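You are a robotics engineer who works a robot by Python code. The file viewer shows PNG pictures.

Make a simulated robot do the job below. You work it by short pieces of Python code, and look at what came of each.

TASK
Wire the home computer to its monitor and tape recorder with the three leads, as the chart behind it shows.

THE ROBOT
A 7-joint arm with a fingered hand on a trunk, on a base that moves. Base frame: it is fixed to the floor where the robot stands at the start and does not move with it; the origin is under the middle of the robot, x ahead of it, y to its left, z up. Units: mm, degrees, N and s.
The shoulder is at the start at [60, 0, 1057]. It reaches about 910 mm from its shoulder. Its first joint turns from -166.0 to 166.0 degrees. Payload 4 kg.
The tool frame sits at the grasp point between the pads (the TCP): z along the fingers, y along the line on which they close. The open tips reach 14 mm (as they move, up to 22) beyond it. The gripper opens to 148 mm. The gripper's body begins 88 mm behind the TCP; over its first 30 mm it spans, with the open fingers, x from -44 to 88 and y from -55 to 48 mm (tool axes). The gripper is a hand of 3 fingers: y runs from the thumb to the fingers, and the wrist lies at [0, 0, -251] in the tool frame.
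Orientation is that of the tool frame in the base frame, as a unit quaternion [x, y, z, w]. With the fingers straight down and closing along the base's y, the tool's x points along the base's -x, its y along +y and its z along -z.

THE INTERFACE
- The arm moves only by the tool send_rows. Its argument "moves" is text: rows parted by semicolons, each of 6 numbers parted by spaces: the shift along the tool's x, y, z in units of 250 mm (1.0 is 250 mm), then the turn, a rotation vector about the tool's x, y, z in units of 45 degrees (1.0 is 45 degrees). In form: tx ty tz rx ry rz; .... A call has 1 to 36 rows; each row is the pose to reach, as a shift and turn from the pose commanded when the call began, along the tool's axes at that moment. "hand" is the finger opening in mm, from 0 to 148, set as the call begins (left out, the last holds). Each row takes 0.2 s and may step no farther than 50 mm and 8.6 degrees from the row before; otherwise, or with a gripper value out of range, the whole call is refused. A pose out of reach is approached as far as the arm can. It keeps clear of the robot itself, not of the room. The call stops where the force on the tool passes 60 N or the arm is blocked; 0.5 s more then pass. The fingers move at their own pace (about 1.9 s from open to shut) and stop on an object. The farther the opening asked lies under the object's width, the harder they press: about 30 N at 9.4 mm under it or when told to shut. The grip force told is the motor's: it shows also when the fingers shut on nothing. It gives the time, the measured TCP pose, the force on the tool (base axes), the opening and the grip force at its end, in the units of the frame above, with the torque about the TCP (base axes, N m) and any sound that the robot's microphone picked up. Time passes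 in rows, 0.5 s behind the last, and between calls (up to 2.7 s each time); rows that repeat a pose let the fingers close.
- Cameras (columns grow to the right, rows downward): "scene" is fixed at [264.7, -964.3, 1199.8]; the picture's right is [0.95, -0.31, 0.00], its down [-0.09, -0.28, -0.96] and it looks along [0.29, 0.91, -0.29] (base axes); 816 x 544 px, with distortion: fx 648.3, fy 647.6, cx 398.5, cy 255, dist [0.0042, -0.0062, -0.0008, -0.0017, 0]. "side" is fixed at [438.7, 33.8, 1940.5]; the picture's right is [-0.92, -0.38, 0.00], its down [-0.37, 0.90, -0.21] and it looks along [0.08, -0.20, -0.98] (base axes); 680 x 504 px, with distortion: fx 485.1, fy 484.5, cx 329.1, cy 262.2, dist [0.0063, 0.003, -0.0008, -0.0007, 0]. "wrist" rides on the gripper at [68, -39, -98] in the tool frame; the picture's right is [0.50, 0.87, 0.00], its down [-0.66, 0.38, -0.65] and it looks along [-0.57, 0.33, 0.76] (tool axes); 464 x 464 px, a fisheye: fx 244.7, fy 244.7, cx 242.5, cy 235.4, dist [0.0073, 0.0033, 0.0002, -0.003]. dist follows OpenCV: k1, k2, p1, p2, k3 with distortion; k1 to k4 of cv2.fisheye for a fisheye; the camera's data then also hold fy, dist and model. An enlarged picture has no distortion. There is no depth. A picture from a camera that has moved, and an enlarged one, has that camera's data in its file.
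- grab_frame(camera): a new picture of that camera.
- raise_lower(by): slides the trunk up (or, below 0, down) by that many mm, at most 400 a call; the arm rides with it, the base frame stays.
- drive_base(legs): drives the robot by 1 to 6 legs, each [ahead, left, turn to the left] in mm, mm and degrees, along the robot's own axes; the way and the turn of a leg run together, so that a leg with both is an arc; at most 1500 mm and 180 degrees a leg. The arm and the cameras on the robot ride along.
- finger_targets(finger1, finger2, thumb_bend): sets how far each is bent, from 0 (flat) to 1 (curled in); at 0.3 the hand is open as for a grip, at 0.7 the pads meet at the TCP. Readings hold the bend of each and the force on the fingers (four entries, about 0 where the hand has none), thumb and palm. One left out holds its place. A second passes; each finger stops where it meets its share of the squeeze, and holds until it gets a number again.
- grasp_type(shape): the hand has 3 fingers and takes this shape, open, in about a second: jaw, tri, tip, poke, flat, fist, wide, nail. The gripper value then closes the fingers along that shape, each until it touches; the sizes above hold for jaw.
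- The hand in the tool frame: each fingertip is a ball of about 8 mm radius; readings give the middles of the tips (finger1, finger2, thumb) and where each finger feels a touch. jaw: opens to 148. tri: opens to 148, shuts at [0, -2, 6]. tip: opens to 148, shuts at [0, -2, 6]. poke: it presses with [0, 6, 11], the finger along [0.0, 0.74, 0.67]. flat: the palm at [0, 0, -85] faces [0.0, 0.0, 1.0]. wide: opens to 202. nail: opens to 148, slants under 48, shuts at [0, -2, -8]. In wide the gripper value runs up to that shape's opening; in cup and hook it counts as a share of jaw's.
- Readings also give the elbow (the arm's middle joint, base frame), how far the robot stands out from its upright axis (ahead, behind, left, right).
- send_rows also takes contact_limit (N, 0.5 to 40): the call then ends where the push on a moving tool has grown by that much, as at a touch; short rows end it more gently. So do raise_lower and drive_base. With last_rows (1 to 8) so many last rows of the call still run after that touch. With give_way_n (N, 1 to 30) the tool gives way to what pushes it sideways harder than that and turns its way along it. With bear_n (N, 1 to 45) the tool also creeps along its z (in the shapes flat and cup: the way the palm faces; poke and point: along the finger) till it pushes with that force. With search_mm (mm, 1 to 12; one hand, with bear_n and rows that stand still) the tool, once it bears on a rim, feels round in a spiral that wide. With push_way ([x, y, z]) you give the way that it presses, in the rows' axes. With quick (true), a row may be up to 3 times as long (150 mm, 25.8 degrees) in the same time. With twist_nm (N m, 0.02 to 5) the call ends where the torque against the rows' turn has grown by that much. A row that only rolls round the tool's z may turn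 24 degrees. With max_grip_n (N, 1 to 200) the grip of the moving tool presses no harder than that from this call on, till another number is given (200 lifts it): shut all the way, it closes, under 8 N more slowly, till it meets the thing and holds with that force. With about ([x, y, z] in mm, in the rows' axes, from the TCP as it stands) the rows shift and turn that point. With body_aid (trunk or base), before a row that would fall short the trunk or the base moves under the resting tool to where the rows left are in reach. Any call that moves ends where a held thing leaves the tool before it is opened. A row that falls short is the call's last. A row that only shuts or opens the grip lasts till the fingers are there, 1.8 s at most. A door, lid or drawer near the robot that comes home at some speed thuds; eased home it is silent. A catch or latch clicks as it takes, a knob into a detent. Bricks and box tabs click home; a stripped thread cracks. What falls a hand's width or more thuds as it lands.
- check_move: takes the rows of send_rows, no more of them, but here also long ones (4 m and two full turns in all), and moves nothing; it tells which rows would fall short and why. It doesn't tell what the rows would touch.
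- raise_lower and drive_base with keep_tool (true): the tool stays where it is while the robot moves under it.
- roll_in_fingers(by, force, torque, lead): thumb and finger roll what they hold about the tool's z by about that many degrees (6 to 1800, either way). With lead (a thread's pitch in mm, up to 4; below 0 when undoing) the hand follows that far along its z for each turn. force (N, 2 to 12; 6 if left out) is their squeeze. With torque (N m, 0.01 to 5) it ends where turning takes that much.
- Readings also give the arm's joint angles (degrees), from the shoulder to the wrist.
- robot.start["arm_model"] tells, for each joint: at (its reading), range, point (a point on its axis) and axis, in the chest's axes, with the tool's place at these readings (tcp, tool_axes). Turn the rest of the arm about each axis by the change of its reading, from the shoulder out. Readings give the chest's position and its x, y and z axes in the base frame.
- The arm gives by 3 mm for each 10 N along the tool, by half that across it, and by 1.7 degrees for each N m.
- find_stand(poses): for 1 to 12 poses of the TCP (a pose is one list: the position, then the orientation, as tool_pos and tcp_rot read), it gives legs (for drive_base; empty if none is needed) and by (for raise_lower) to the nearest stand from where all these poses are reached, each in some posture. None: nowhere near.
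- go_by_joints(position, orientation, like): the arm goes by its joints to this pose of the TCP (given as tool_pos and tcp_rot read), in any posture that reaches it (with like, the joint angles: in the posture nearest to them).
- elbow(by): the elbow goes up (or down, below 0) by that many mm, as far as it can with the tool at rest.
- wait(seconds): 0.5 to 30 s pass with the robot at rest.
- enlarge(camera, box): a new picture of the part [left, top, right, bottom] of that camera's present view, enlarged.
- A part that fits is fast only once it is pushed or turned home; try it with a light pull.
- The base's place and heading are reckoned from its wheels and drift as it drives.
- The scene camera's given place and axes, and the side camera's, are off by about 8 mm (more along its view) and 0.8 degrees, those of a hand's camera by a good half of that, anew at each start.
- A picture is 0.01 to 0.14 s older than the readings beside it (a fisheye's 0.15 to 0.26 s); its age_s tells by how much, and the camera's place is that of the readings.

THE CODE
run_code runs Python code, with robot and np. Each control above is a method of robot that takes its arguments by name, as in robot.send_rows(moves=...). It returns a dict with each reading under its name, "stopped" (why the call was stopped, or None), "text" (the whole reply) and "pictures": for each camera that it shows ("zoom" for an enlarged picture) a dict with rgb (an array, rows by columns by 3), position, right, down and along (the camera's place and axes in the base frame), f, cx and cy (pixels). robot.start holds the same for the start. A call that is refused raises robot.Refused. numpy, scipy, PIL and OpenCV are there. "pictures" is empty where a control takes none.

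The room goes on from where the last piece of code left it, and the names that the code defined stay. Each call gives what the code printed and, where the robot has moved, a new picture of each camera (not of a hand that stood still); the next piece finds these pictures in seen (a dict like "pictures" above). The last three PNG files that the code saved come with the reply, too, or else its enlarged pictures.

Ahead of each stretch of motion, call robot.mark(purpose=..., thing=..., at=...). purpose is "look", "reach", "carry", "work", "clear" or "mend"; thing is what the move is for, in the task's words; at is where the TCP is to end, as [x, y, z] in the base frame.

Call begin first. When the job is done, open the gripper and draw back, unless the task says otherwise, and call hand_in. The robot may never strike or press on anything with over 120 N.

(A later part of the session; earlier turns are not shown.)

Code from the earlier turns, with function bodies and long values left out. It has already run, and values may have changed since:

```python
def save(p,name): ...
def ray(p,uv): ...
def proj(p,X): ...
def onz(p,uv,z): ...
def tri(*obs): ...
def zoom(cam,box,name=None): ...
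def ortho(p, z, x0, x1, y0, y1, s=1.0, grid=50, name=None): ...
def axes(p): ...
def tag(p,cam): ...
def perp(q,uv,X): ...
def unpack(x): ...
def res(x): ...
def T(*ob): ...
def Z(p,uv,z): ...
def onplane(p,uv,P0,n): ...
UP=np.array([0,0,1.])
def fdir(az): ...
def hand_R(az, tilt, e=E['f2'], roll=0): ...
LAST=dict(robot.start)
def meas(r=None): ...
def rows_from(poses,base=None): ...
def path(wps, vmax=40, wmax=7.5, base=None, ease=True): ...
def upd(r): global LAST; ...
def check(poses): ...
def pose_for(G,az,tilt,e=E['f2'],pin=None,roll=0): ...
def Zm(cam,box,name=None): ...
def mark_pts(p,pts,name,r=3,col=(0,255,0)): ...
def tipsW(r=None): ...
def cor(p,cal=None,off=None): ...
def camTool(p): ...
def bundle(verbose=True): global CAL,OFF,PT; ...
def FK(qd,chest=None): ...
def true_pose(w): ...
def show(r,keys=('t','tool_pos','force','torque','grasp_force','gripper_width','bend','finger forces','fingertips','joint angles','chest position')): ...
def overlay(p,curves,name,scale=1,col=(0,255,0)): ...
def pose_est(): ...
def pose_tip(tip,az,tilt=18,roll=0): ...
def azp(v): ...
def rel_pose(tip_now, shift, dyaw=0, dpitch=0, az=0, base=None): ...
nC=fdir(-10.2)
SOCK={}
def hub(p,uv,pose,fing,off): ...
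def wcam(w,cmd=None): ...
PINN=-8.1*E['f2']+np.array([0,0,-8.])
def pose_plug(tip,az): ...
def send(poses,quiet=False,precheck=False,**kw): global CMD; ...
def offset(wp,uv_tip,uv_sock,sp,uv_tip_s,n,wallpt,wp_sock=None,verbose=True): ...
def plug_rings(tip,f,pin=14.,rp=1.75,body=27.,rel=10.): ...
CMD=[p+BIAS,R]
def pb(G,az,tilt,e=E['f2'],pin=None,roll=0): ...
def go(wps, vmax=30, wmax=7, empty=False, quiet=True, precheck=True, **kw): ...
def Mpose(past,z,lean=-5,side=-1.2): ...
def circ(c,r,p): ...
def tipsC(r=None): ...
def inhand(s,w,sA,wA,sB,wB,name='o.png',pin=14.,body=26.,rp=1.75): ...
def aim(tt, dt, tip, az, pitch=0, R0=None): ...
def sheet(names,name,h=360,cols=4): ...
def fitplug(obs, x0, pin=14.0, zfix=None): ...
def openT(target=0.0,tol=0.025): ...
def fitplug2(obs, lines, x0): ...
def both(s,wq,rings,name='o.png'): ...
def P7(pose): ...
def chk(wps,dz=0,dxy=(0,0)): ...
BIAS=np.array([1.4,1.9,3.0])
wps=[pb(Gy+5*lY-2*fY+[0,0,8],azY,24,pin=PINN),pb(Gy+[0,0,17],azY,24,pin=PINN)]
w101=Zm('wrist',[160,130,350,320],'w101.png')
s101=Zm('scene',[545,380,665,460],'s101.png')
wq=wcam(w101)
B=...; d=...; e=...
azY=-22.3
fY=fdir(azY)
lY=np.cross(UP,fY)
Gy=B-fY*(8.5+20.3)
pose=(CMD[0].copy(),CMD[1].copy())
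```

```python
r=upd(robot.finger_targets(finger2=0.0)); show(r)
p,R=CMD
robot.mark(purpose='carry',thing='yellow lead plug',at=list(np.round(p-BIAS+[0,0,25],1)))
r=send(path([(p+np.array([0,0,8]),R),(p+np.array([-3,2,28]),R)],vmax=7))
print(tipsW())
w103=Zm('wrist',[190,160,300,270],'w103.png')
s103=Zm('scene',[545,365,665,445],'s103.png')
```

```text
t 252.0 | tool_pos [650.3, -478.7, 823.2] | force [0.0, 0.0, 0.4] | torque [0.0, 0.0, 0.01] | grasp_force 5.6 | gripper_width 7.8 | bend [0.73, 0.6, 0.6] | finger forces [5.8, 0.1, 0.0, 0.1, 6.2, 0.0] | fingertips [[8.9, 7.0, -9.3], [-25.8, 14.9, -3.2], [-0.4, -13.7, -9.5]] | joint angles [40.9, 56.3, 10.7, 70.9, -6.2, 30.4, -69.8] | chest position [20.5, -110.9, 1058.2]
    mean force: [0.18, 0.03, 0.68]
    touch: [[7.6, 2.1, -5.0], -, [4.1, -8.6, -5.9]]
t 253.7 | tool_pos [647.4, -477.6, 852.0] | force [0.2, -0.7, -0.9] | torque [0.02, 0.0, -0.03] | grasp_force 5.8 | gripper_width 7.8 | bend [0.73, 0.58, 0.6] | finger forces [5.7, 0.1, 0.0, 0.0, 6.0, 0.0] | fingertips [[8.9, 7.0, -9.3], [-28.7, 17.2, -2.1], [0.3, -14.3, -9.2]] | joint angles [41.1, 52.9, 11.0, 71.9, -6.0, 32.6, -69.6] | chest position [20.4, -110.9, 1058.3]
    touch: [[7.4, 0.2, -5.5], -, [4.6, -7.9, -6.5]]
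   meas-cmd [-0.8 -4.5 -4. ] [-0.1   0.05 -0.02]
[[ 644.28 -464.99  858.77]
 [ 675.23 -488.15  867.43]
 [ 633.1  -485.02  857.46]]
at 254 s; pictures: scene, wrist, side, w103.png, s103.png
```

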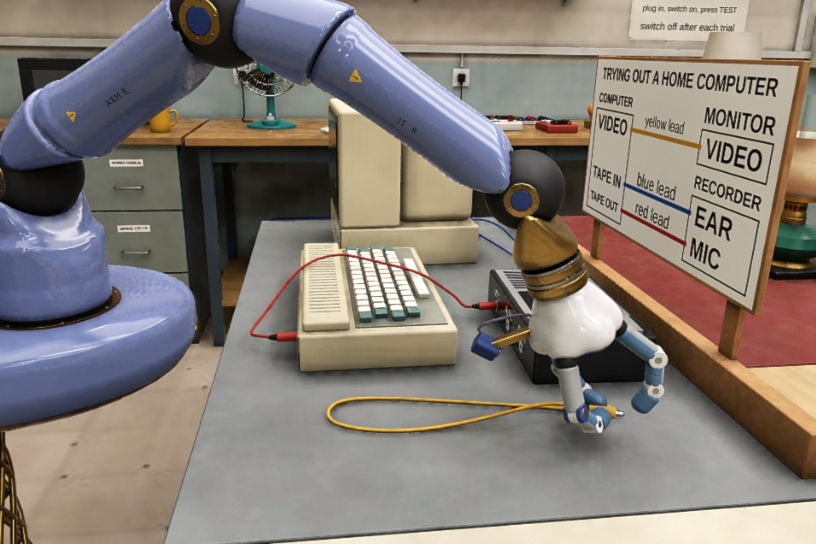

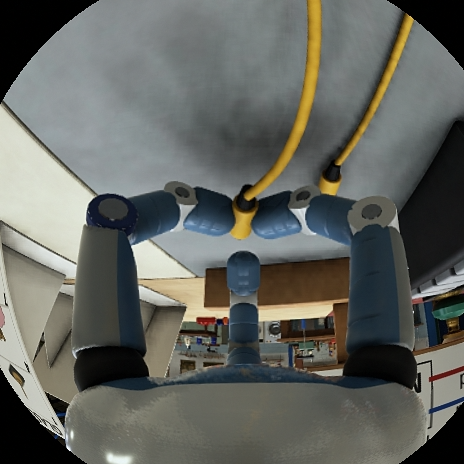

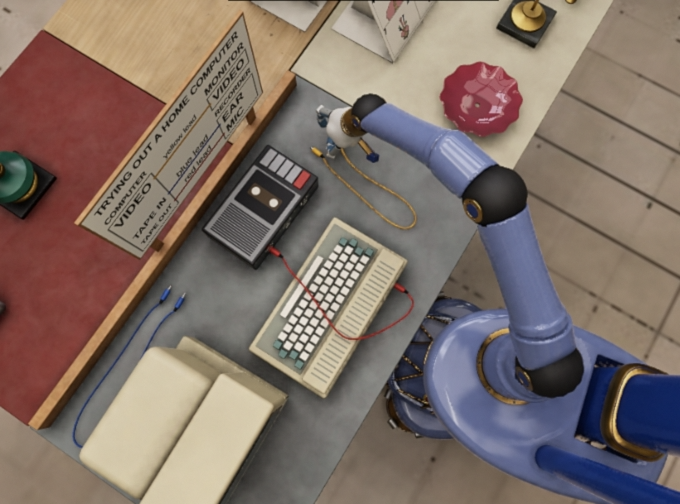

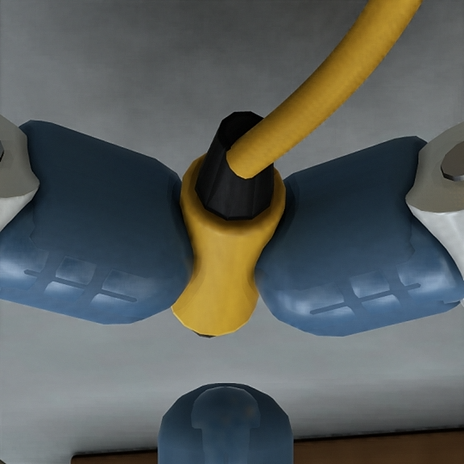

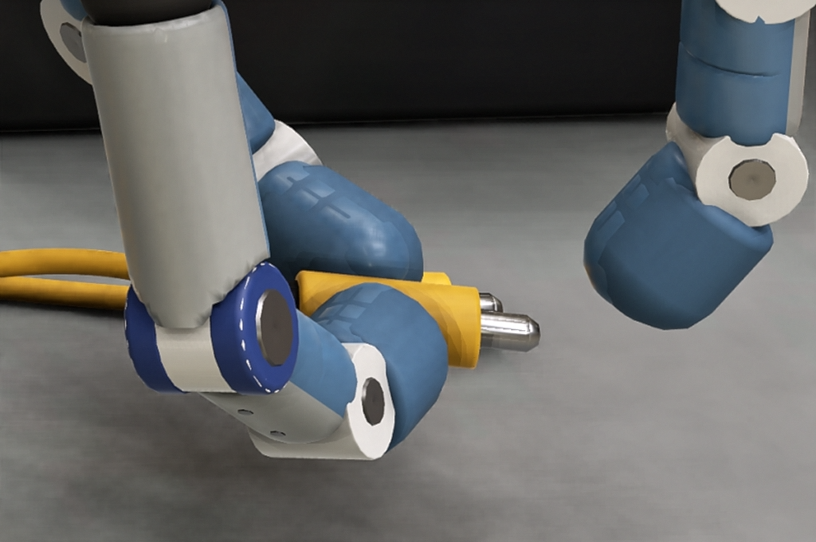

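```python
BIAS=np.array([1.1,3.2,3.6])
V=np.array(SOCK['VID'])+np.array([1,0,0])
wps=[pb([615,-440,905],-21,24,pin=PINN),pb([560,-300,945],-17,24,pin=PINN),pb([500,-120,950],-12,24,pin=PINN),pb([430,20,945],-7,24,pin=PINN),pb(V-46*nC+[0,0,84],-4,24,pin=PINN)]
robot.mark(purpose='carry',thing='yellow lead plug to computer VIDEO',at=list(np.round(pose_for(V-32*nC+[0,0,3],-4,24,pin=PINN)[0],1)))
pa=path(wps,vmax=26,wmax=3); print(len(pa))
r=send(pa,precheck=True)
print(tipsW())
w104=Zm('wrist',[190,160,300,270],'w104.png')
s104=Zm('scene',[265,180,385,260],'s104.png')
```

```text
27
t 259.5 | tool_pos [385.6, 59.1, 922.9] | force [0.4, -0.9, -0.8] | torque [-0.01, -0.01, 0.03] | grasp_force 6.0 | gripper_width 7.5 | bend [0.73, 0.58, 0.6] | finger forces [5.7, 0.1, 0.1, 0.1, 6.1, 0.1] | fingertips [[8.9, 7.0, -9.3], [-28.7, 17.2, -2.1], [0.3, -14.3, -9.2]] | joint angles [-22.5, 2.9, 18.5, 141.4, -44.5, 25.1, 24.5] | chest position [20.4, -110.8, 1058.2]
    touch: [[6.7, 1.2, -5.4], -, [3.9, -8.4, -5.7]]
   meas-cmd [ 1.53 -1.36 -3.3 ] [ 0.34  0.23 -0.54]
[[378.86  70.14 929.78]
 [415.32  57.2  938.3 ]
 [374.17  47.7  928.27]]
at 260 s; pictures: scene, wrist, side, w104.png, s104.png
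```

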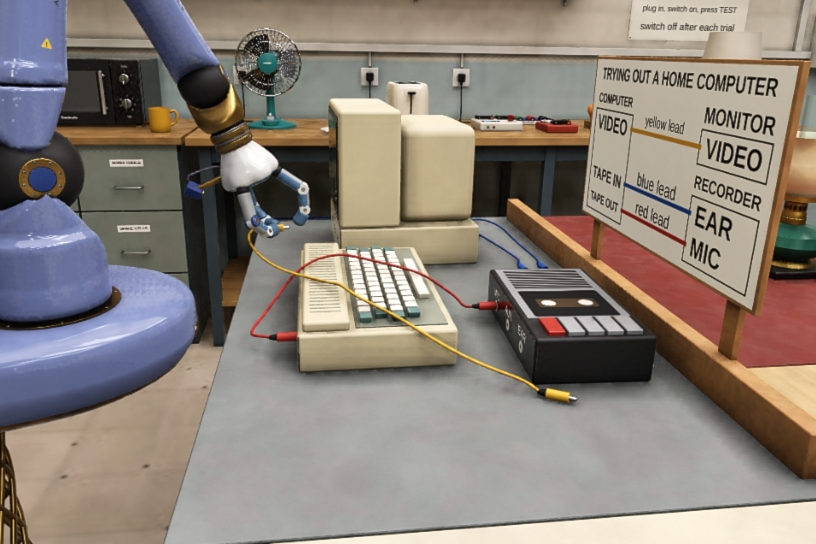

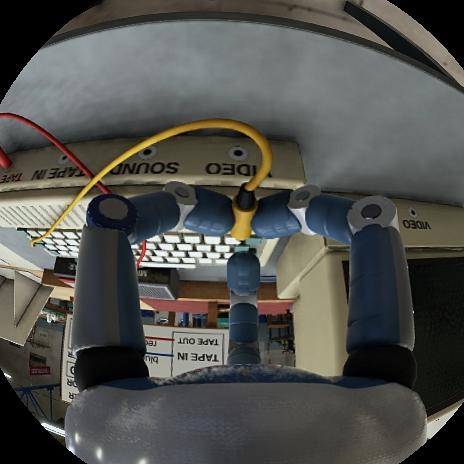

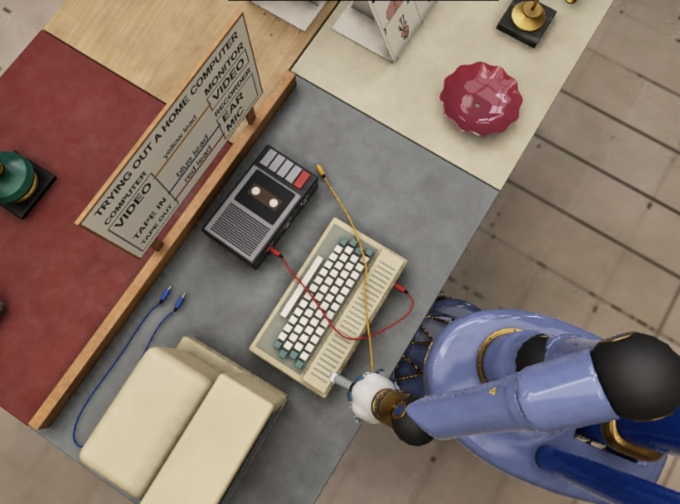

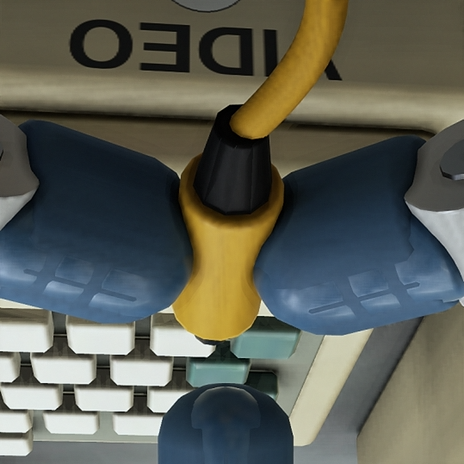

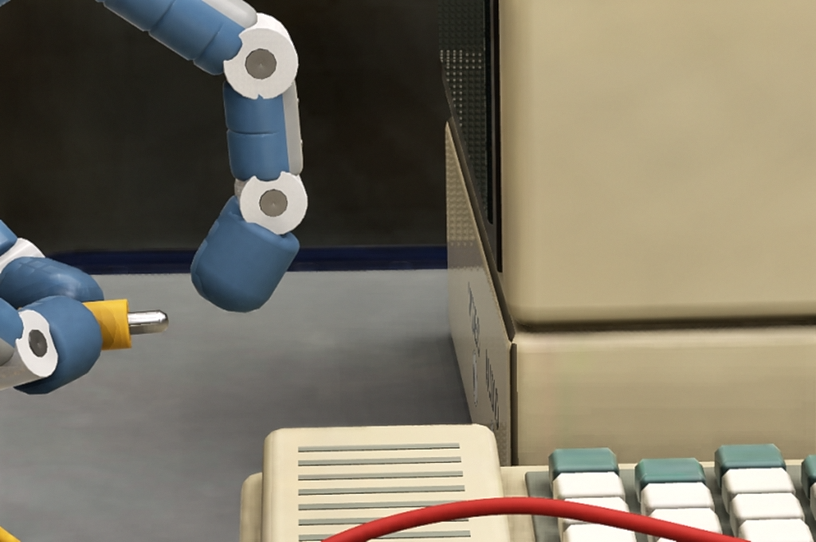

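```python
r=openT(); show(r)
w105=Zm('wrist',[190,160,300,270],'w105.png')
s105=Zm('scene',[255,208,315,248],'s105.png')
w106=Zm('wrist',[40,110,300,200],'w106.png')
w107=Zm('wrist',[360,170,460,270],'w107.png')
s107=Zm('scene',[315,205,369,256],'s107.png')
s106=Zm('scene',[280,235,340,375],'s106.png')
sheet(['w105','s105','w106','w107','s107','s106'],'a.png',h=464,cols=3)
print([globals()[n]['rgb'].shape for n in ['w105','s105','w106','w107','s107','s106']])
```

```text
[0.73, 0.47, 0.61] [-45.1, 25.5, 1.6] 5.7 6.2
[0.73, 0.36, 0.61] [-61.3, 35.2, 1.4] 5.8 6.2
[0.73, 0.27, 0.6] [-73.4, 42.3, -2.7] 6.3 6.3
[0.73, 0.2, 0.95] [-80.9, 46.8, -3.9] 6.2 6.1
[0.73, 0.16, 0.98] [-84.8, 49.1, -4.9] 5.9 5.7
[0.73, 0.12, 0.99] [-88.6, 50.4, -6.9] 5.8 5.6
[0.73, 0.08, 1.0] [-92.8, 53.0, -10.6] 5.6 5.4
[0.73, 0.03, 1.0] [-97.6, 56.1, -12.6] 5.7 5.5
[0.73, 0.03, 1.0] [-97.6, 56.1, -12.6] 5.6 5.5
[0.73, 0.03, 1.0] [-97.6, 56.1, -12.6] 5.8 5.5
[0.73, 0.03, 1.0] [-97.6, 56.1, -12.6] 5.7 5.5
t 270.4 | tool_pos [385.7, 59.1, 922.9] | force [0.0, 1.0, -0.3] | torque [-0.03, -0.01, -0.01] | grasp_force 5.7 | gripper_width 6.8 | bend [0.73, 0.03, 1.0] | finger forces [5.7, 0.0, 0.1, 0.0, 5.5, 0.1] | fingertips [[10.2, 6.1, -8.7], [-97.6, 56.1, -12.6], [-0.3, -12.0, -10.3]] | joint angles [-22.4, 2.9, 18.5, 141.3, -44.4, 25.1, 24.3] | chest position [20.4, -110.8, 1058.2]
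    mean force: [0.1, 0.07, -0.05]
    touch: [[8.4, 2.2, -5.3], -, [2.6, -8.0, -7.5]]
[(464, 464, 3), (542, 816, 3), (464, 464, 3), (464, 464, 3), (542, 816, 3), (542, 816, 3)]
at 270 s; pictures: scene, wrist, side, s107.png, s106.png, a.png
```

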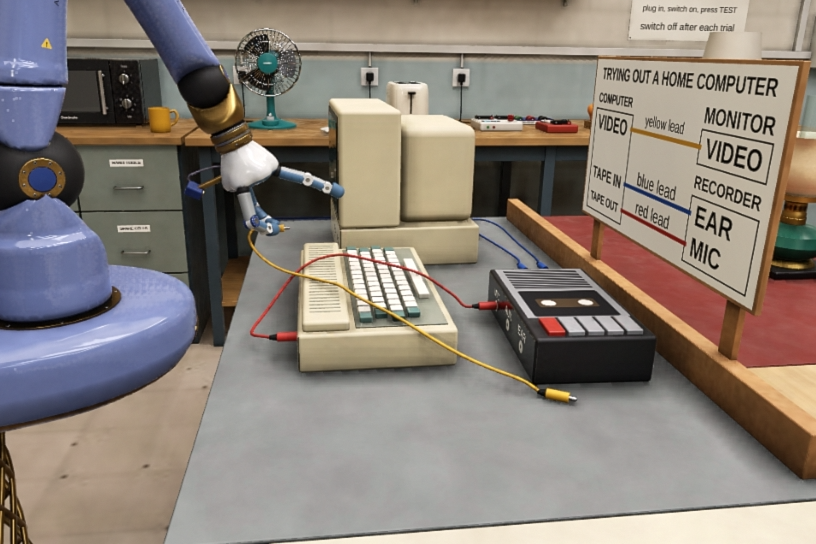

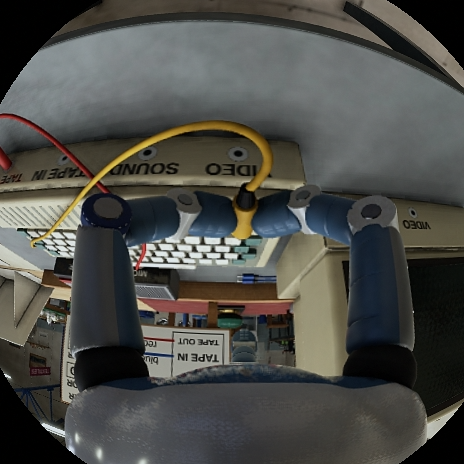

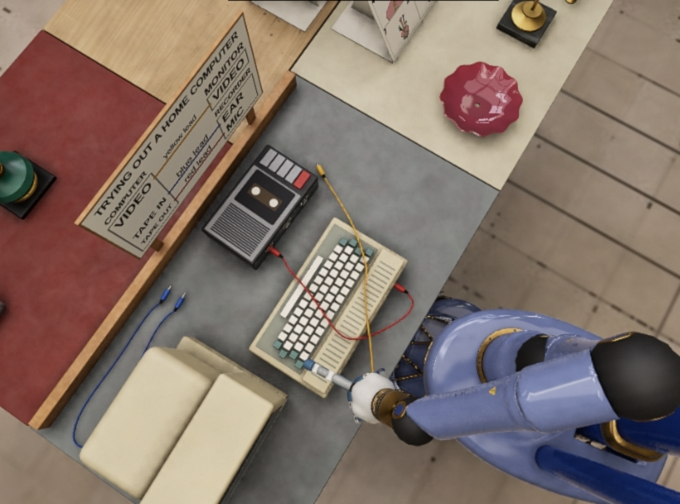

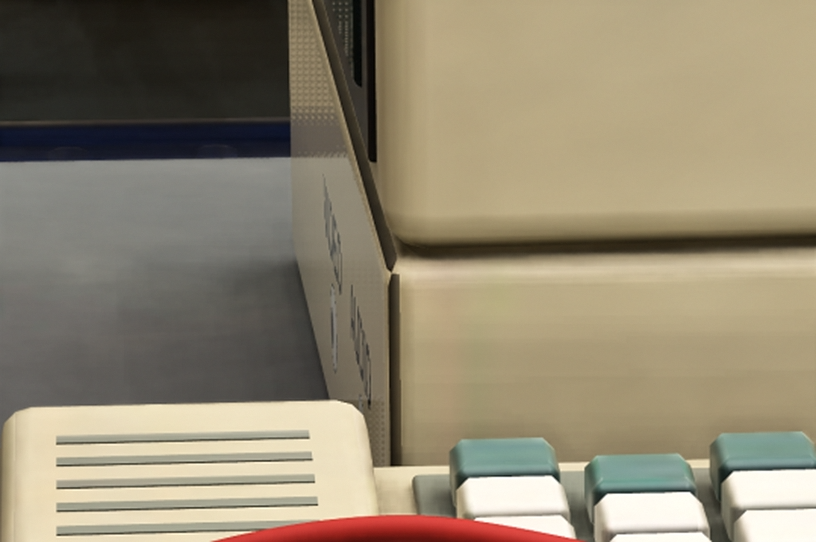

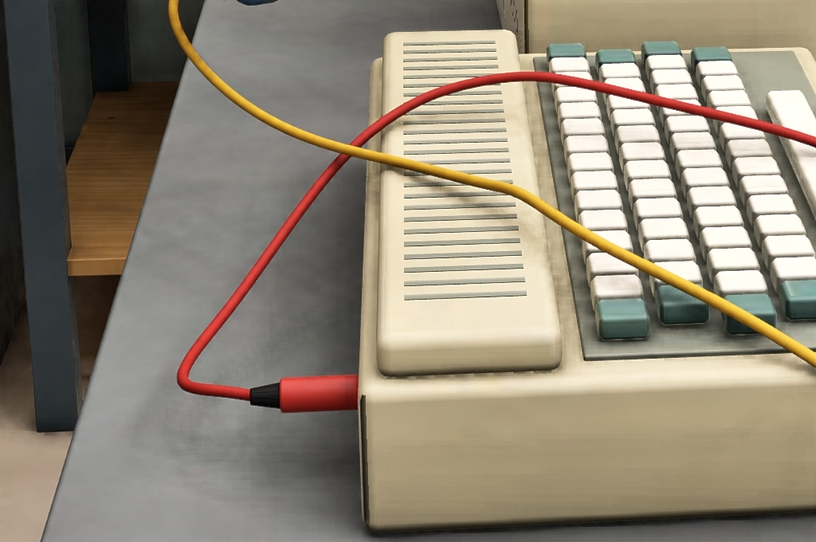

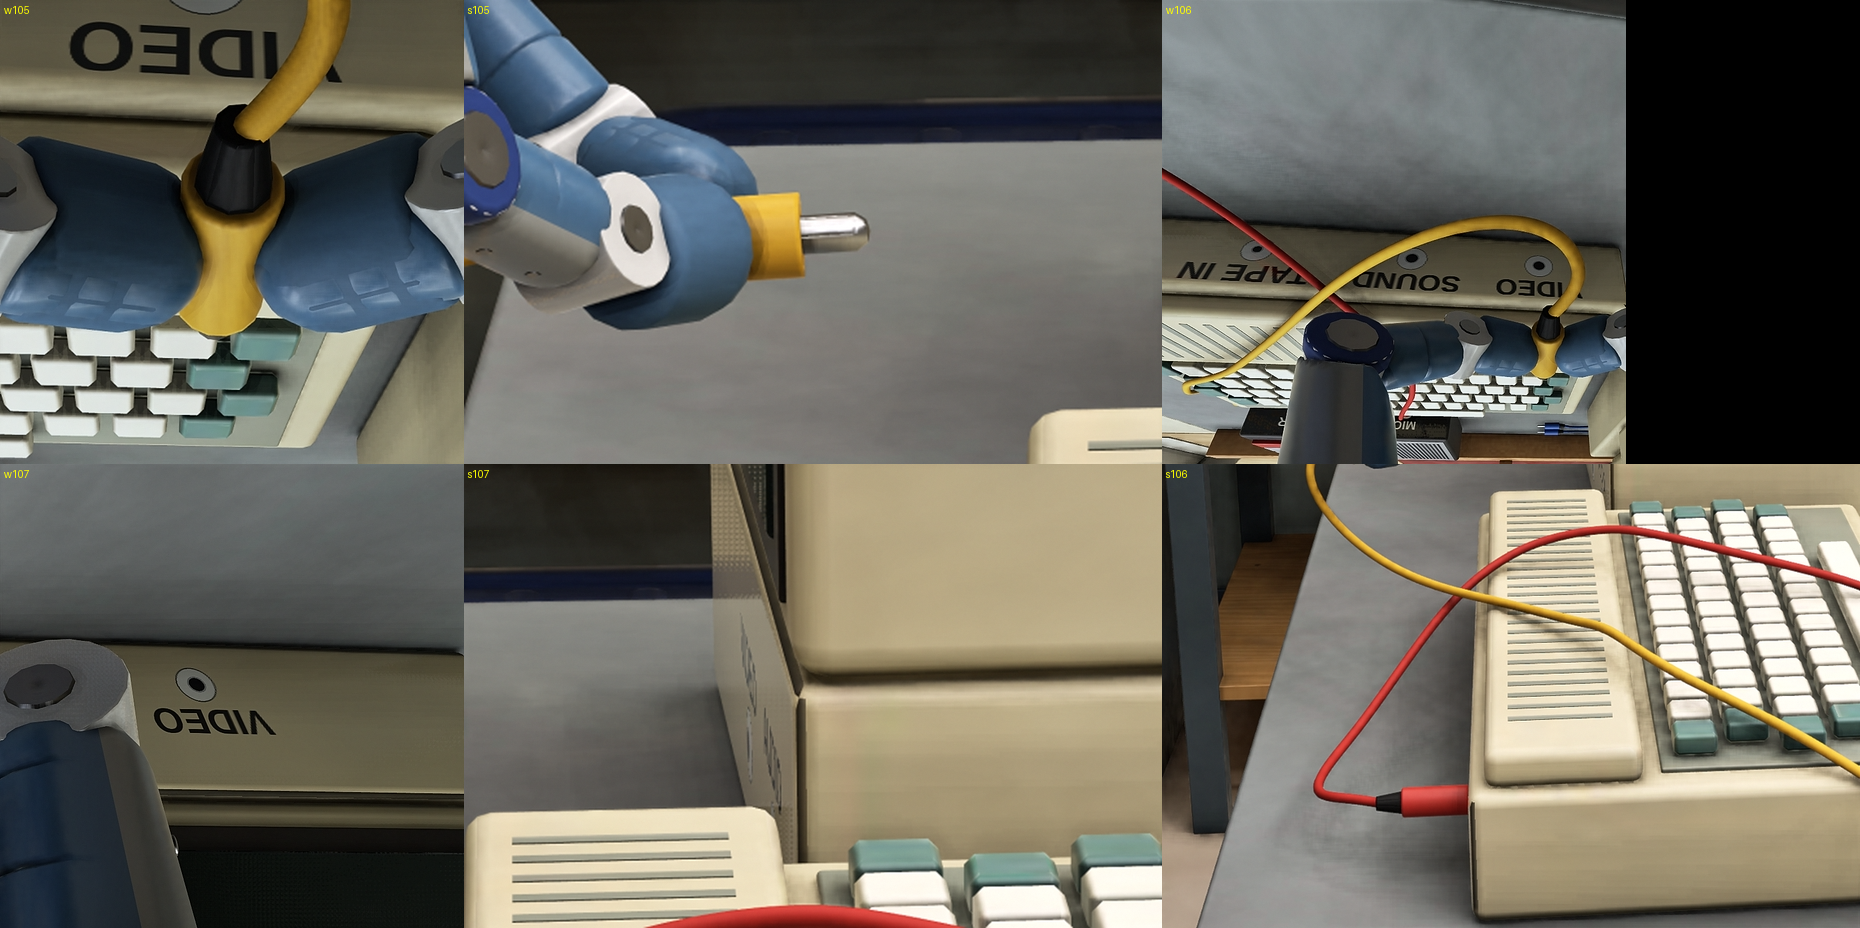

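```python
def openT(target=0.0,tol=0.035,key='finger2',idx=1):
    for i in range(10):
        r=upd(robot.finger_targets(**{key:target}))
        if r['bend'][idx]<=target+tol: break
    return r
BIAS=np.array([0.0,2.2,3.4])
wq=wcam(w105)
B,d,e=fitplug2([(s105,(473,271),0),(s105,(396,274.5),9),(wq,(220,295),9),(wq,(233,180),35),(wq,(243,122),45)],[],[405,55,925,-8,0]); print(B,azp(d),e)
both(s105,wq,plug_rings(B,d,pin=9,rp=2.7,body=26))
p,R=CMD[0]-BIAS,CMD[1]; tt=R.T@(B-p); dt=R.T@d
tp=np.array(LAST['fingertips']); print('behind face',[round(-((tp[i]-tt)@dt)-9,1) for i in (0,2)])
w6=wcam(w106)
for h in(841.2,842.6): print(h,[Z(w6,uv,h) for uv in((377,266),(250,259),(94,250))])
print('old',SOCK)
print('wall by scene: near',Z(s106,(360,405),866),'far',Z(s106,(371,66),866),'red face',Z(s106,(358,392),841.5))
print('monitor',T((s107,(335,327)),(wcam(w107),(196,220))))
```

```text
[403.88  54.76 921.44] (np.float64(-8.31), np.float64(1.88)) [ 0.1  0.1  0.3  0.2  0.   0.3 -0.4 -0.2 -0.7 -0.   0.1 -0.1  0.1 -0.1  0.1]
behind face [np.float64(20.4), np.float64(19.4)]
841.2 [array([419. ,  51.3, 841.2]), array([407.9, -24.3, 841.2]), array([ 394.8, -111.7,  841.2])]
842.6 [array([417.5,  51.4, 842.6]), array([406.6, -23.4, 842.6]), array([ 393.6, -110. ,  842.6])]
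old {'OUT': array([ 373.42, -190.25,  842.64]), 'IN': array([ 388.38, -107.06,  843.07]), 'SOUND': array([403.34, -23.93, 843.02]), 'VID': array([416.62,  49.86, 842.61])}
wall by scene: near [ 366.3 -251.1  866. ] far [426.2  95.2 866. ] red face [ 374.8 -189.   841.5]
monitor (array([524.9, 275. , 837.9]), array([0., 0.]))
at 270 s; pictures: o.png
```

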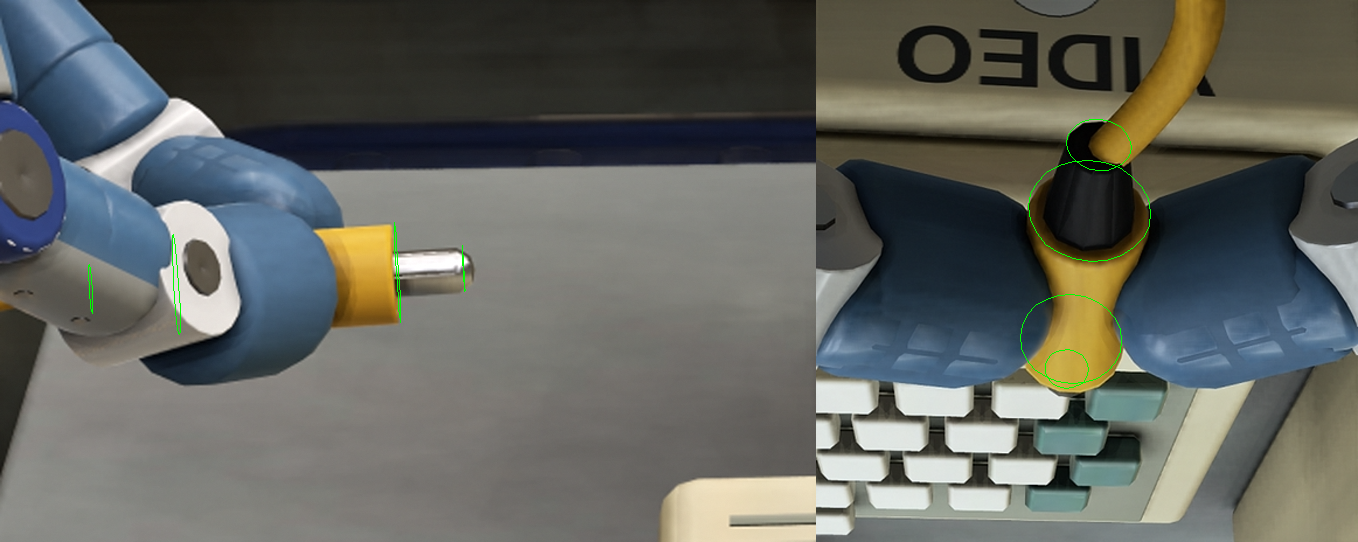

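```python
V=np.array([418.6,51.3,841.5]); azC=-9.8; nC=fdir(azC); lC=np.cross(UP,nC)
wps=[aim(tt,dt,V-12*nC+[0,0,50],-9.3,1.9),aim(tt,dt,V-7*nC+[0,0,16],azC,1.9),aim(tt,dt,V-5*nC+[0,0,1.5],azC,1.9)]
r=send(path(wps,vmax=9,wmax=2),precheck=True,contact_limit=3.5)
print(tipsW())
w108=Zm('wrist',[205,190,290,275],'w108.png')
s108=Zm('scene',[270,256,324,292],'s108.png')
```

```text
t 274.2 | tool_pos [396.0, 57.1, 845.0] | force [-0.6, -0.6, -0.2] | torque [0.03, 0.0, -0.02] | grasp_force 5.4 | gripper_width 6.8 | bend [0.73, 0.03, 1.0] | finger forces [5.6, 0.0, 0.0, 0.0, 5.5, 0.0] | fingertips [[10.2, 6.1, -8.7], [-97.6, 56.1, -12.6], [-0.3, -12.0, -10.3]] | joint angles [-30.1, 18.3, 10.1, 142.8, -85.9, 20.0, 67.8] | chest position [20.4, -110.8, 1058.2]
    touch: [[8.7, 1.8, -6.5], -, [3.3, -7.3, -7.3]]
   meas-cmd [ 2.03 -1.26 -2.75] [ 0.14 -0.12 -0.35]
[[388.27  68.31 850.6 ]
 [493.05  46.81 902.51]
 [385.53  47.55 852.03]]
at 274 s; pictures: scene, wrist, side, w108.png, s108.png
```

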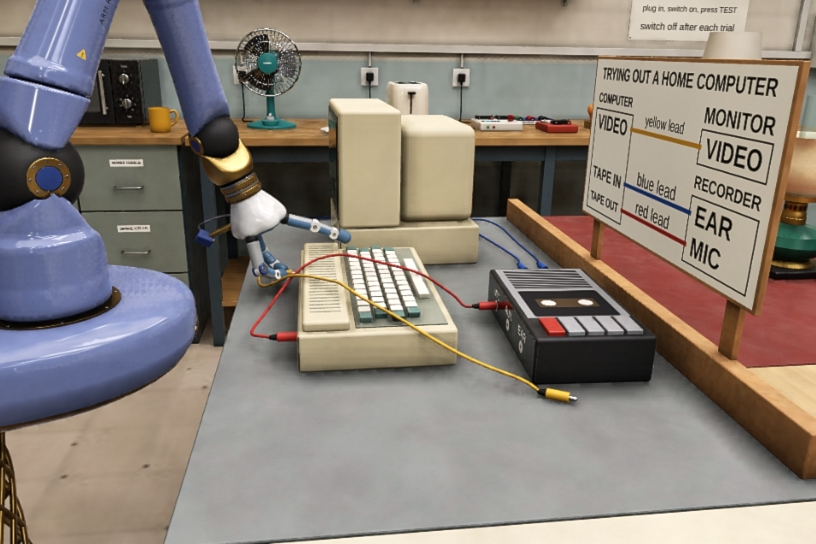

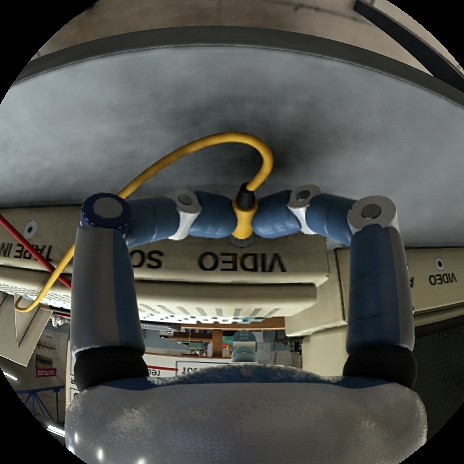

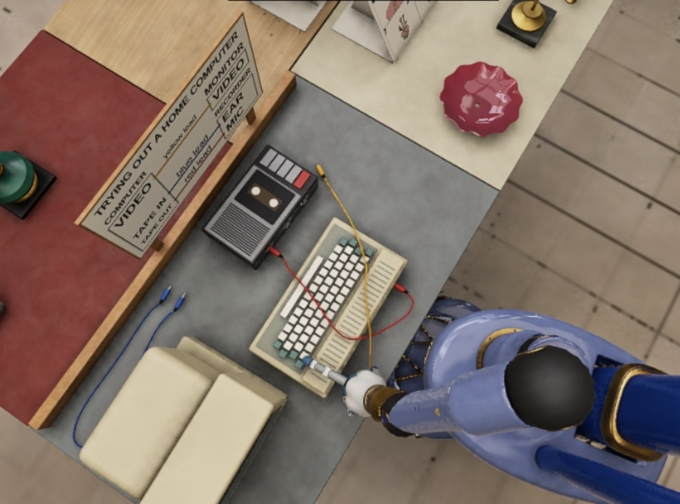

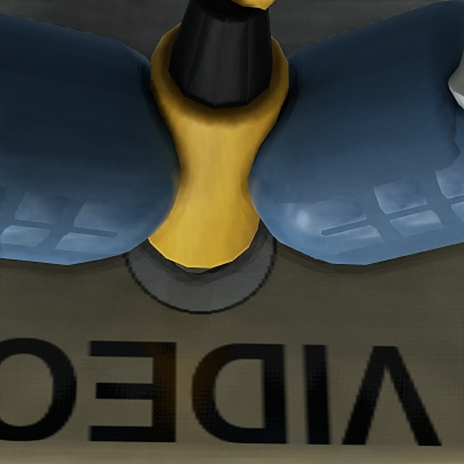

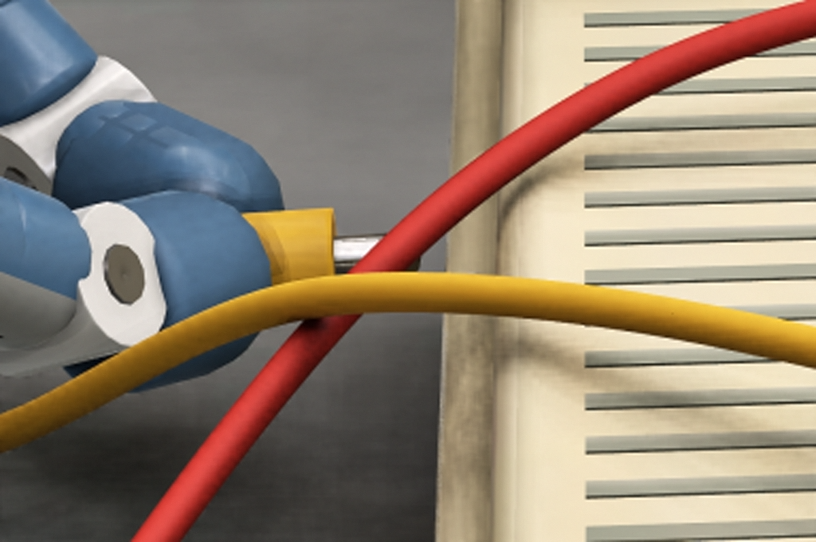

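```python
wq=wcam(w108)
p,R=CMD[0]-BIAS,CMD[1]; Bt=p+R@tt; d=R@dt
def ringfit(pic,pts,P0,n,r0=7.3):
    from scipy.optimize import least_squares
    X=np.array([onplane(pic,uv,P0,n) for uv in pts]); l=np.cross(UP,n)
    a=(X-P0)@l; b=X[:,2]-P0[2]
    s=least_squares(lambda x:np.hypot(a-x[0],b-x[1])-x[2],[0,0,r0]); return P0+l*s.x[0]+UP*s.x[1],s.x,np.round(s.fun,2)
S,x,res=ringfit(wq,[(125,256),(140,285),(170,307),(203,314),(240,304),(265,280),(277,242)],Bt+3.6*nC,nC); print(S,x,res)
th=np.linspace(0,2*np.pi,40); ring=S+x[2]*(np.outer(np.cos(th),lC)+np.outer(np.sin(th),UP))
both(s108,wq,plug_rings(Bt,d,pin=9,rp=2.7,body=26)+[ring])
print(azp(d),Bt)
```

```text
[417.35  52.31 840.64] [ 0.78 -2.36  8.68] [-0.01 -0.03  0.02  0.09 -0.01 -0.14  0.09]
(np.float64(-9.8), np.float64(1.9)) [413.67  52.15 843.  ]
at 274 s; pictures: o.png
```

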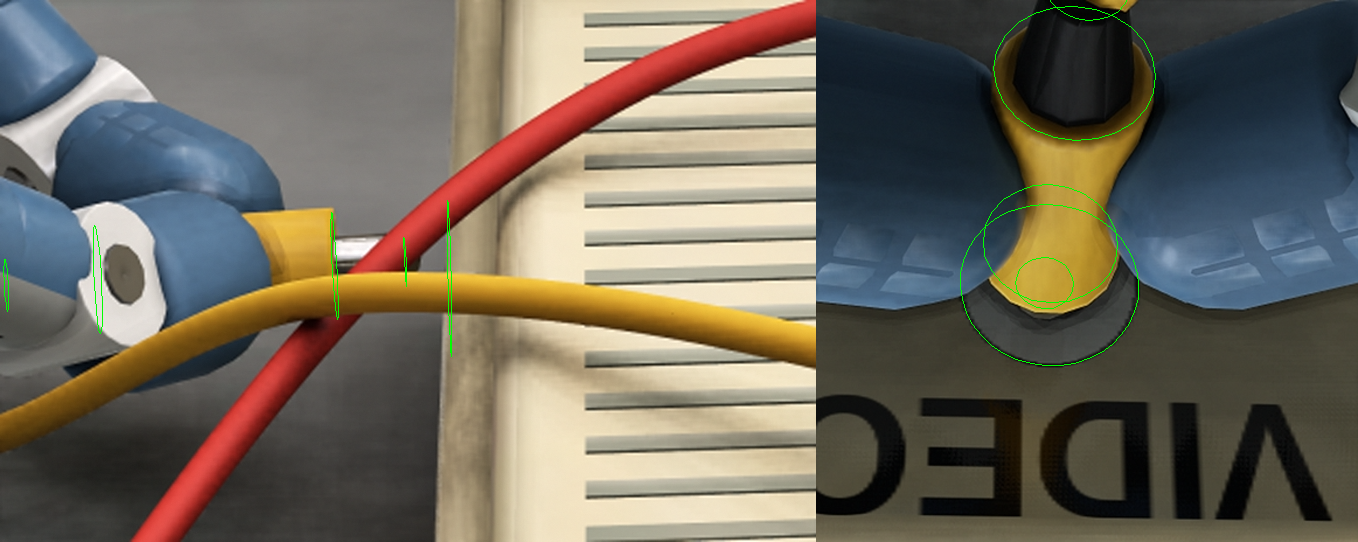

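```python
tip0=Bt.copy()
off=0.55*lC+np.array([0,0,-3.1])
wps=[aim(tt,dt,tip0+off+1.5*nC,azC,1.0),aim(tt,dt,tip0+off+10.5*nC,azC,1.0)]
robot.mark(purpose='work',thing='yellow lead plug into computer VIDEO',at=list(np.round(wps[-1][0]-BIAS+3*nC,1)))
r=send(path(wps,vmax=1.5,wmax=1),contact_limit=3)
print((CMD[0]-BIAS+CMD[1]@tt-tip0)@nC)
w109=Zm('wrist',[205,190,290,275],'w109.png')
s109=Zm('scene',[270,256,324,292],'s109.png')
```

```text
t 276.8 | tool_pos [402.4, 57.1, 841.4] | force [-1.4, -0.1, -0.5] | torque [0.02, -0.01, 0.05] | grasp_force 5.3 | gripper_width 6.7 | bend [0.73, 0.03, 1.0] | finger forces [5.4, 0.0, 0.1, 0.1, 5.7, 0.0] | fingertips [[9.8, 6.7, -8.1], [-97.6, 56.1, -12.6], [-0.3, -12.6, -9.7]] | joint angles [-28.8, 19.2, 10.1, 141.2, -82.1, 19.3, 62.6] | chest position [20.4, -110.8, 1058.3]
    touch: [[8.2, 1.5, -5.3], -, [3.7, -8.3, -6.9]]
    stopped in row 10: the force on the tool changed by as much as was asked; the commanded pose now lies on the row's line, as far along as the tool got
   meas-cmd [ 0.4  -0.64 -3.57] [-0.24  0.07 -0.57]
7.9961505554237196
at 277 s; pictures: scene, wrist, side, w109.png, s109.png
```

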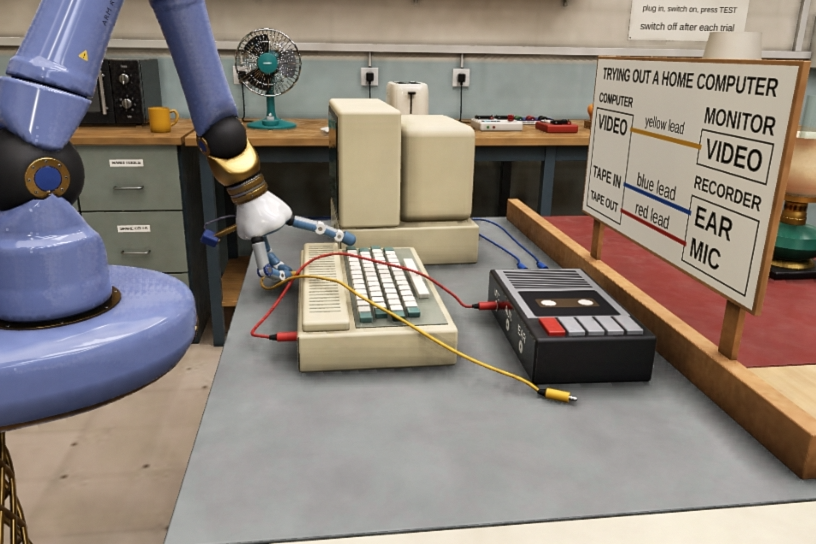

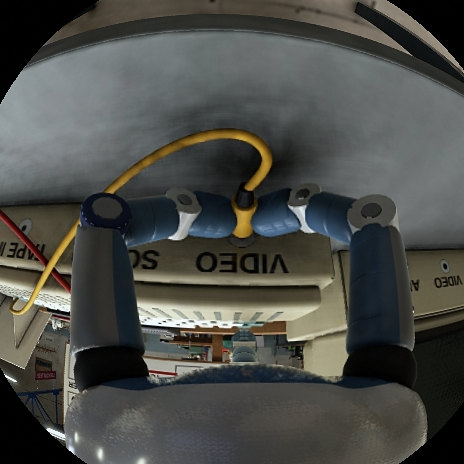

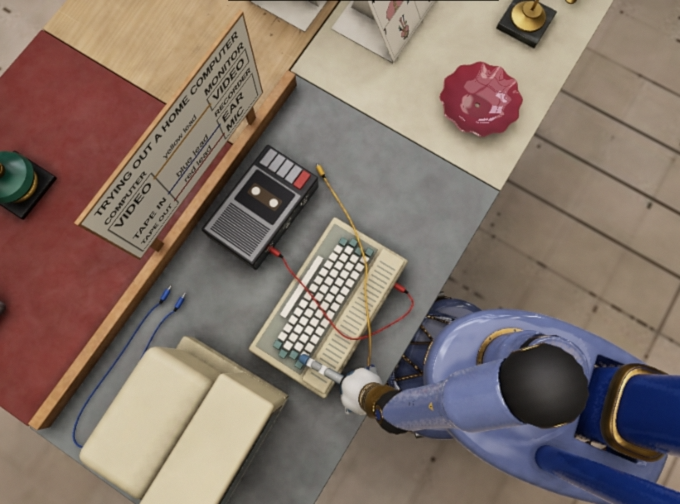

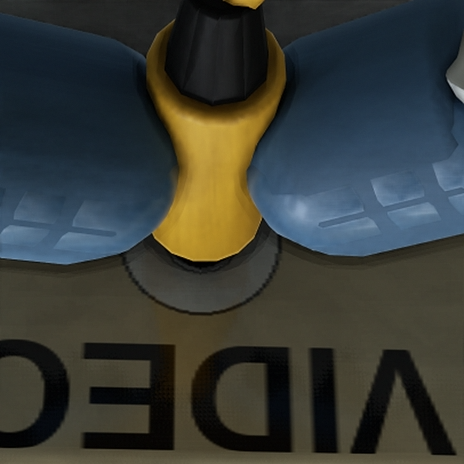

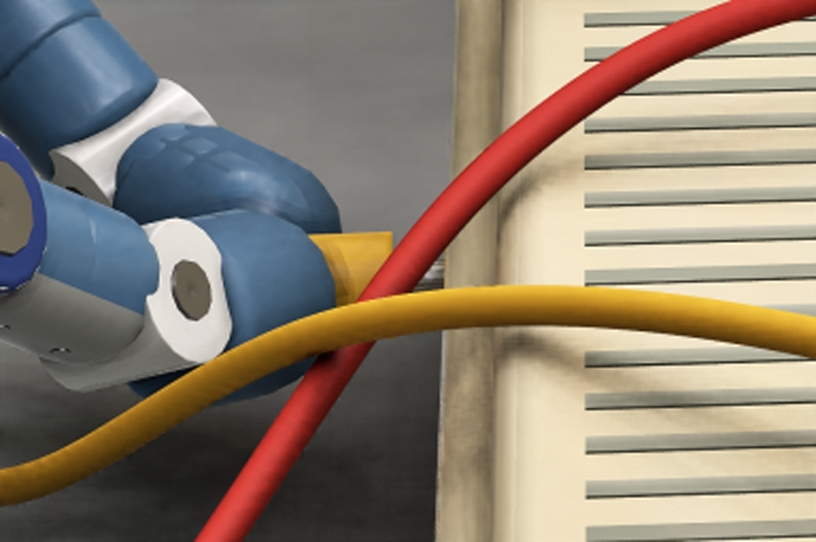

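```python
p,R=CMD
w2=(p+10*nC+np.array([0,0,0.5]),R)
r=send(path([w2],vmax=1.7,wmax=1,ease=False)+[w2],contact_limit=13)
print((CMD[0]-p)@nC)
w110=Zm('wrist',[205,190,290,275],'w110.png')
s110=Zm('scene',[270,256,324,292],'s110.png')
```

```text
t 278.5 | tool_pos [411.8, 54.2, 841.7] | force [-5.5, 2.0, 0.2] | torque [0.01, -0.05, 0.03] | grasp_force 6.0 | gripper_width 6.7 | bend [0.72, 0.03, 0.99] | finger forces [6.6, 0.1, 0.0, 0.0, 5.4, 0.1] | fingertips [[11.4, 5.2, -8.1], [-97.6, 56.1, -12.6], [-0.3, -12.6, -9.7]] | joint angles [-27.7, 19.8, 9.8, 140.0, -81.0, 18.9, 60.0] | chest position [20.0, -110.6, 1058.2]
    touch: [[9.7, -0.3, -5.3], -, [4.1, -9.4, -5.0]]
   meas-cmd [-0.05 -1.84 -3.77] [-0.22  0.3  -0.31]
10.000000000000025
at 279 s; pictures: scene, wrist, side, w110.png, s110.png
```

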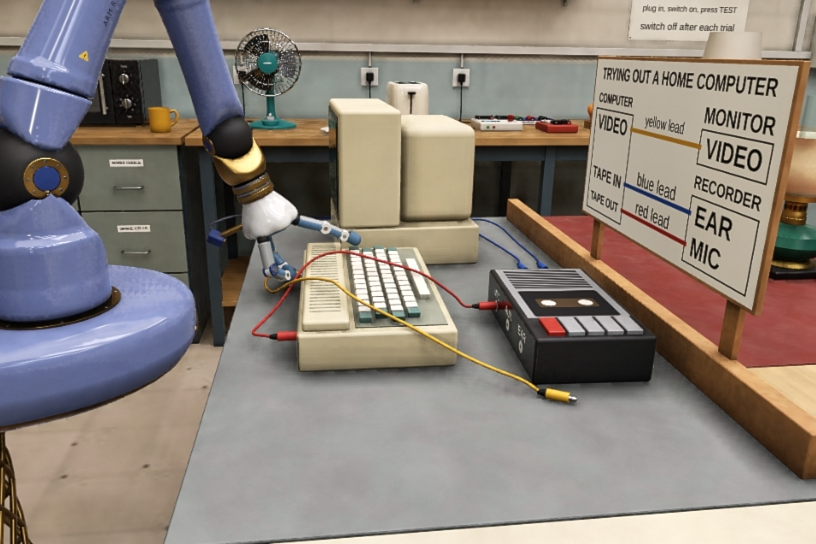

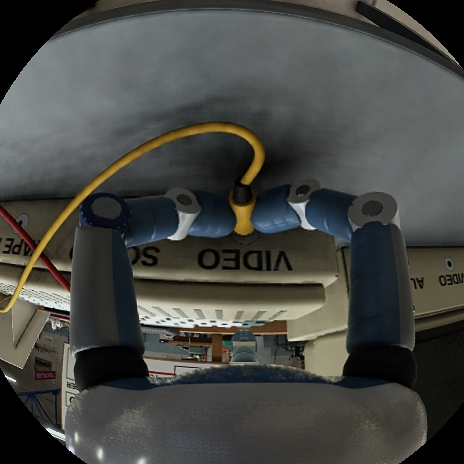

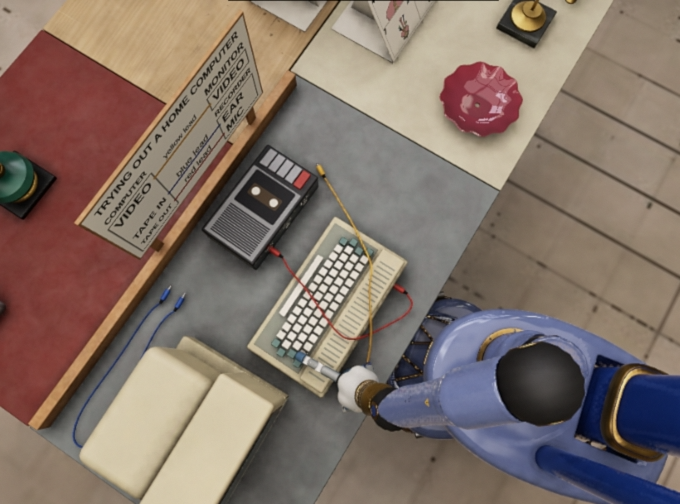

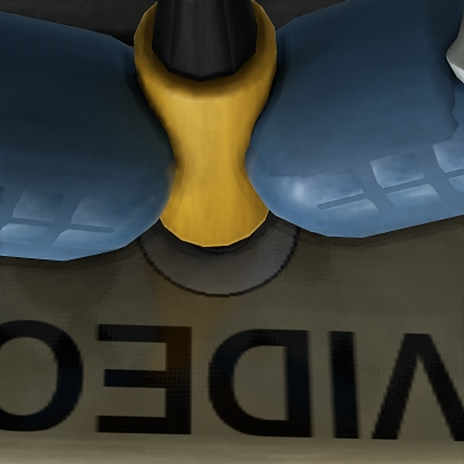

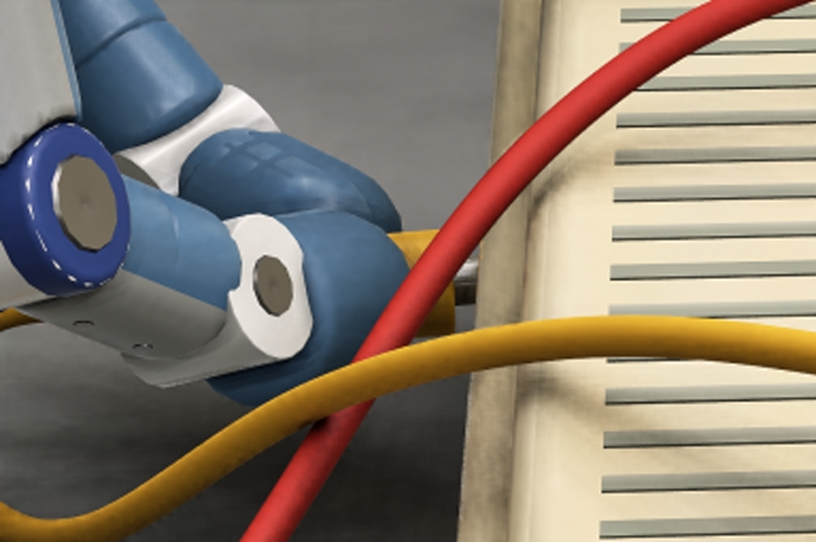

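```python
p,R=CMD
r=send(path([(p-2.2*nC+0.9*lC+np.array([0,0,0.3]),R)],vmax=2))
robot.mark(purpose='reach',thing='yellow lead plug, strain relief',at=[395,57,851])
r=upd(robot.finger_targets(finger1=0.62,thumb_bend=0.62)); show(r)
if r['fingertips'][0][2]<2 or r['fingertips'][2][2]<2:
    r=upd(robot.finger_targets(finger1=0.62,thumb_bend=0.62)); show(r)
print(tipsW())
w111=Zm('wrist',[190,160,300,270],'w111.png')
s111=Zm('scene',[260,235,350,295],'s111.png')
```

```text
t 279.2 | tool_pos [409.5, 55.9, 841.5] | force [-1.0, 1.3, 0.1] | torque [0.0, 0.0, -0.01] | grasp_force 5.6 | gripper_width 6.8 | bend [0.72, 0.03, 0.99] | finger forces [5.8, 0.0, 0.0, 0.1, 5.3, 0.0] | fingertips [[10.6, 5.8, -8.0], [-97.6, 56.1, -12.6], [-0.3, -12.6, -9.7]] | joint angles [-27.9, 19.7, 9.8, 140.1, -81.3, 19.0, 60.6] | chest position [20.3, -110.7, 1058.2]
    touch: [[9.3, 0.4, -5.3], -, [3.8, -8.2, -6.8]]
   meas-cmd [-0.34 -1.4  -4.27] [-0.23  0.18 -0.45]
t 280.5 | tool_pos [409.6, 56.1, 841.3] | force [-0.7, 1.2, -0.6] | torque [0.0, 0.02, -0.02] | grasp_force 0.3 | gripper_width 21.2 | bend [0.71, 0.03, 0.57] | finger forces [0.6, 0.0, 0.0, 0.0, 0.0, 0.0] | fingertips [[13.2, 7.0, -5.9], [-97.6, 56.1, -12.6], [0.4, -25.2, 2.7]] | joint angles [-27.9, 19.8, 9.8, 140.1, -81.3, 19.0, 60.6] | chest position [20.4, -110.7, 1058.2]
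    mean force: [-0.35, 0.29, 0.24]
    touch: [[8.5, 1.0, -5.3], -, -]
t 281.8 | tool_pos [409.6, 56.0, 841.3] | force [-0.5, -0.6, -0.4] | torque [0.02, 0.0, 0.0] | grasp_force 0.1 | gripper_width 18.6 | bend [0.69, 0.03, 0.62] | finger forces [0.2, 0.1, 0.0, 0.0, 0.0, 0.0] | fingertips [[13.1, 7.0, -1.3], [-97.6, 56.1, -12.6], [0.6, -21.2, 6.0]] | joint angles [-27.9, 19.8, 9.8, 140.1, -81.3, 19.0, 60.6] | chest position [20.4, -110.7, 1058.2]
    mean force: [-0.15, 0.28, 0.01]
[[403.21  69.34 839.42]
 [507.9   45.71 896.64]
 [399.86  38.83 831.5 ]]
at 282 s; pictures: scene, wrist, side, w111.png, s111.png
```

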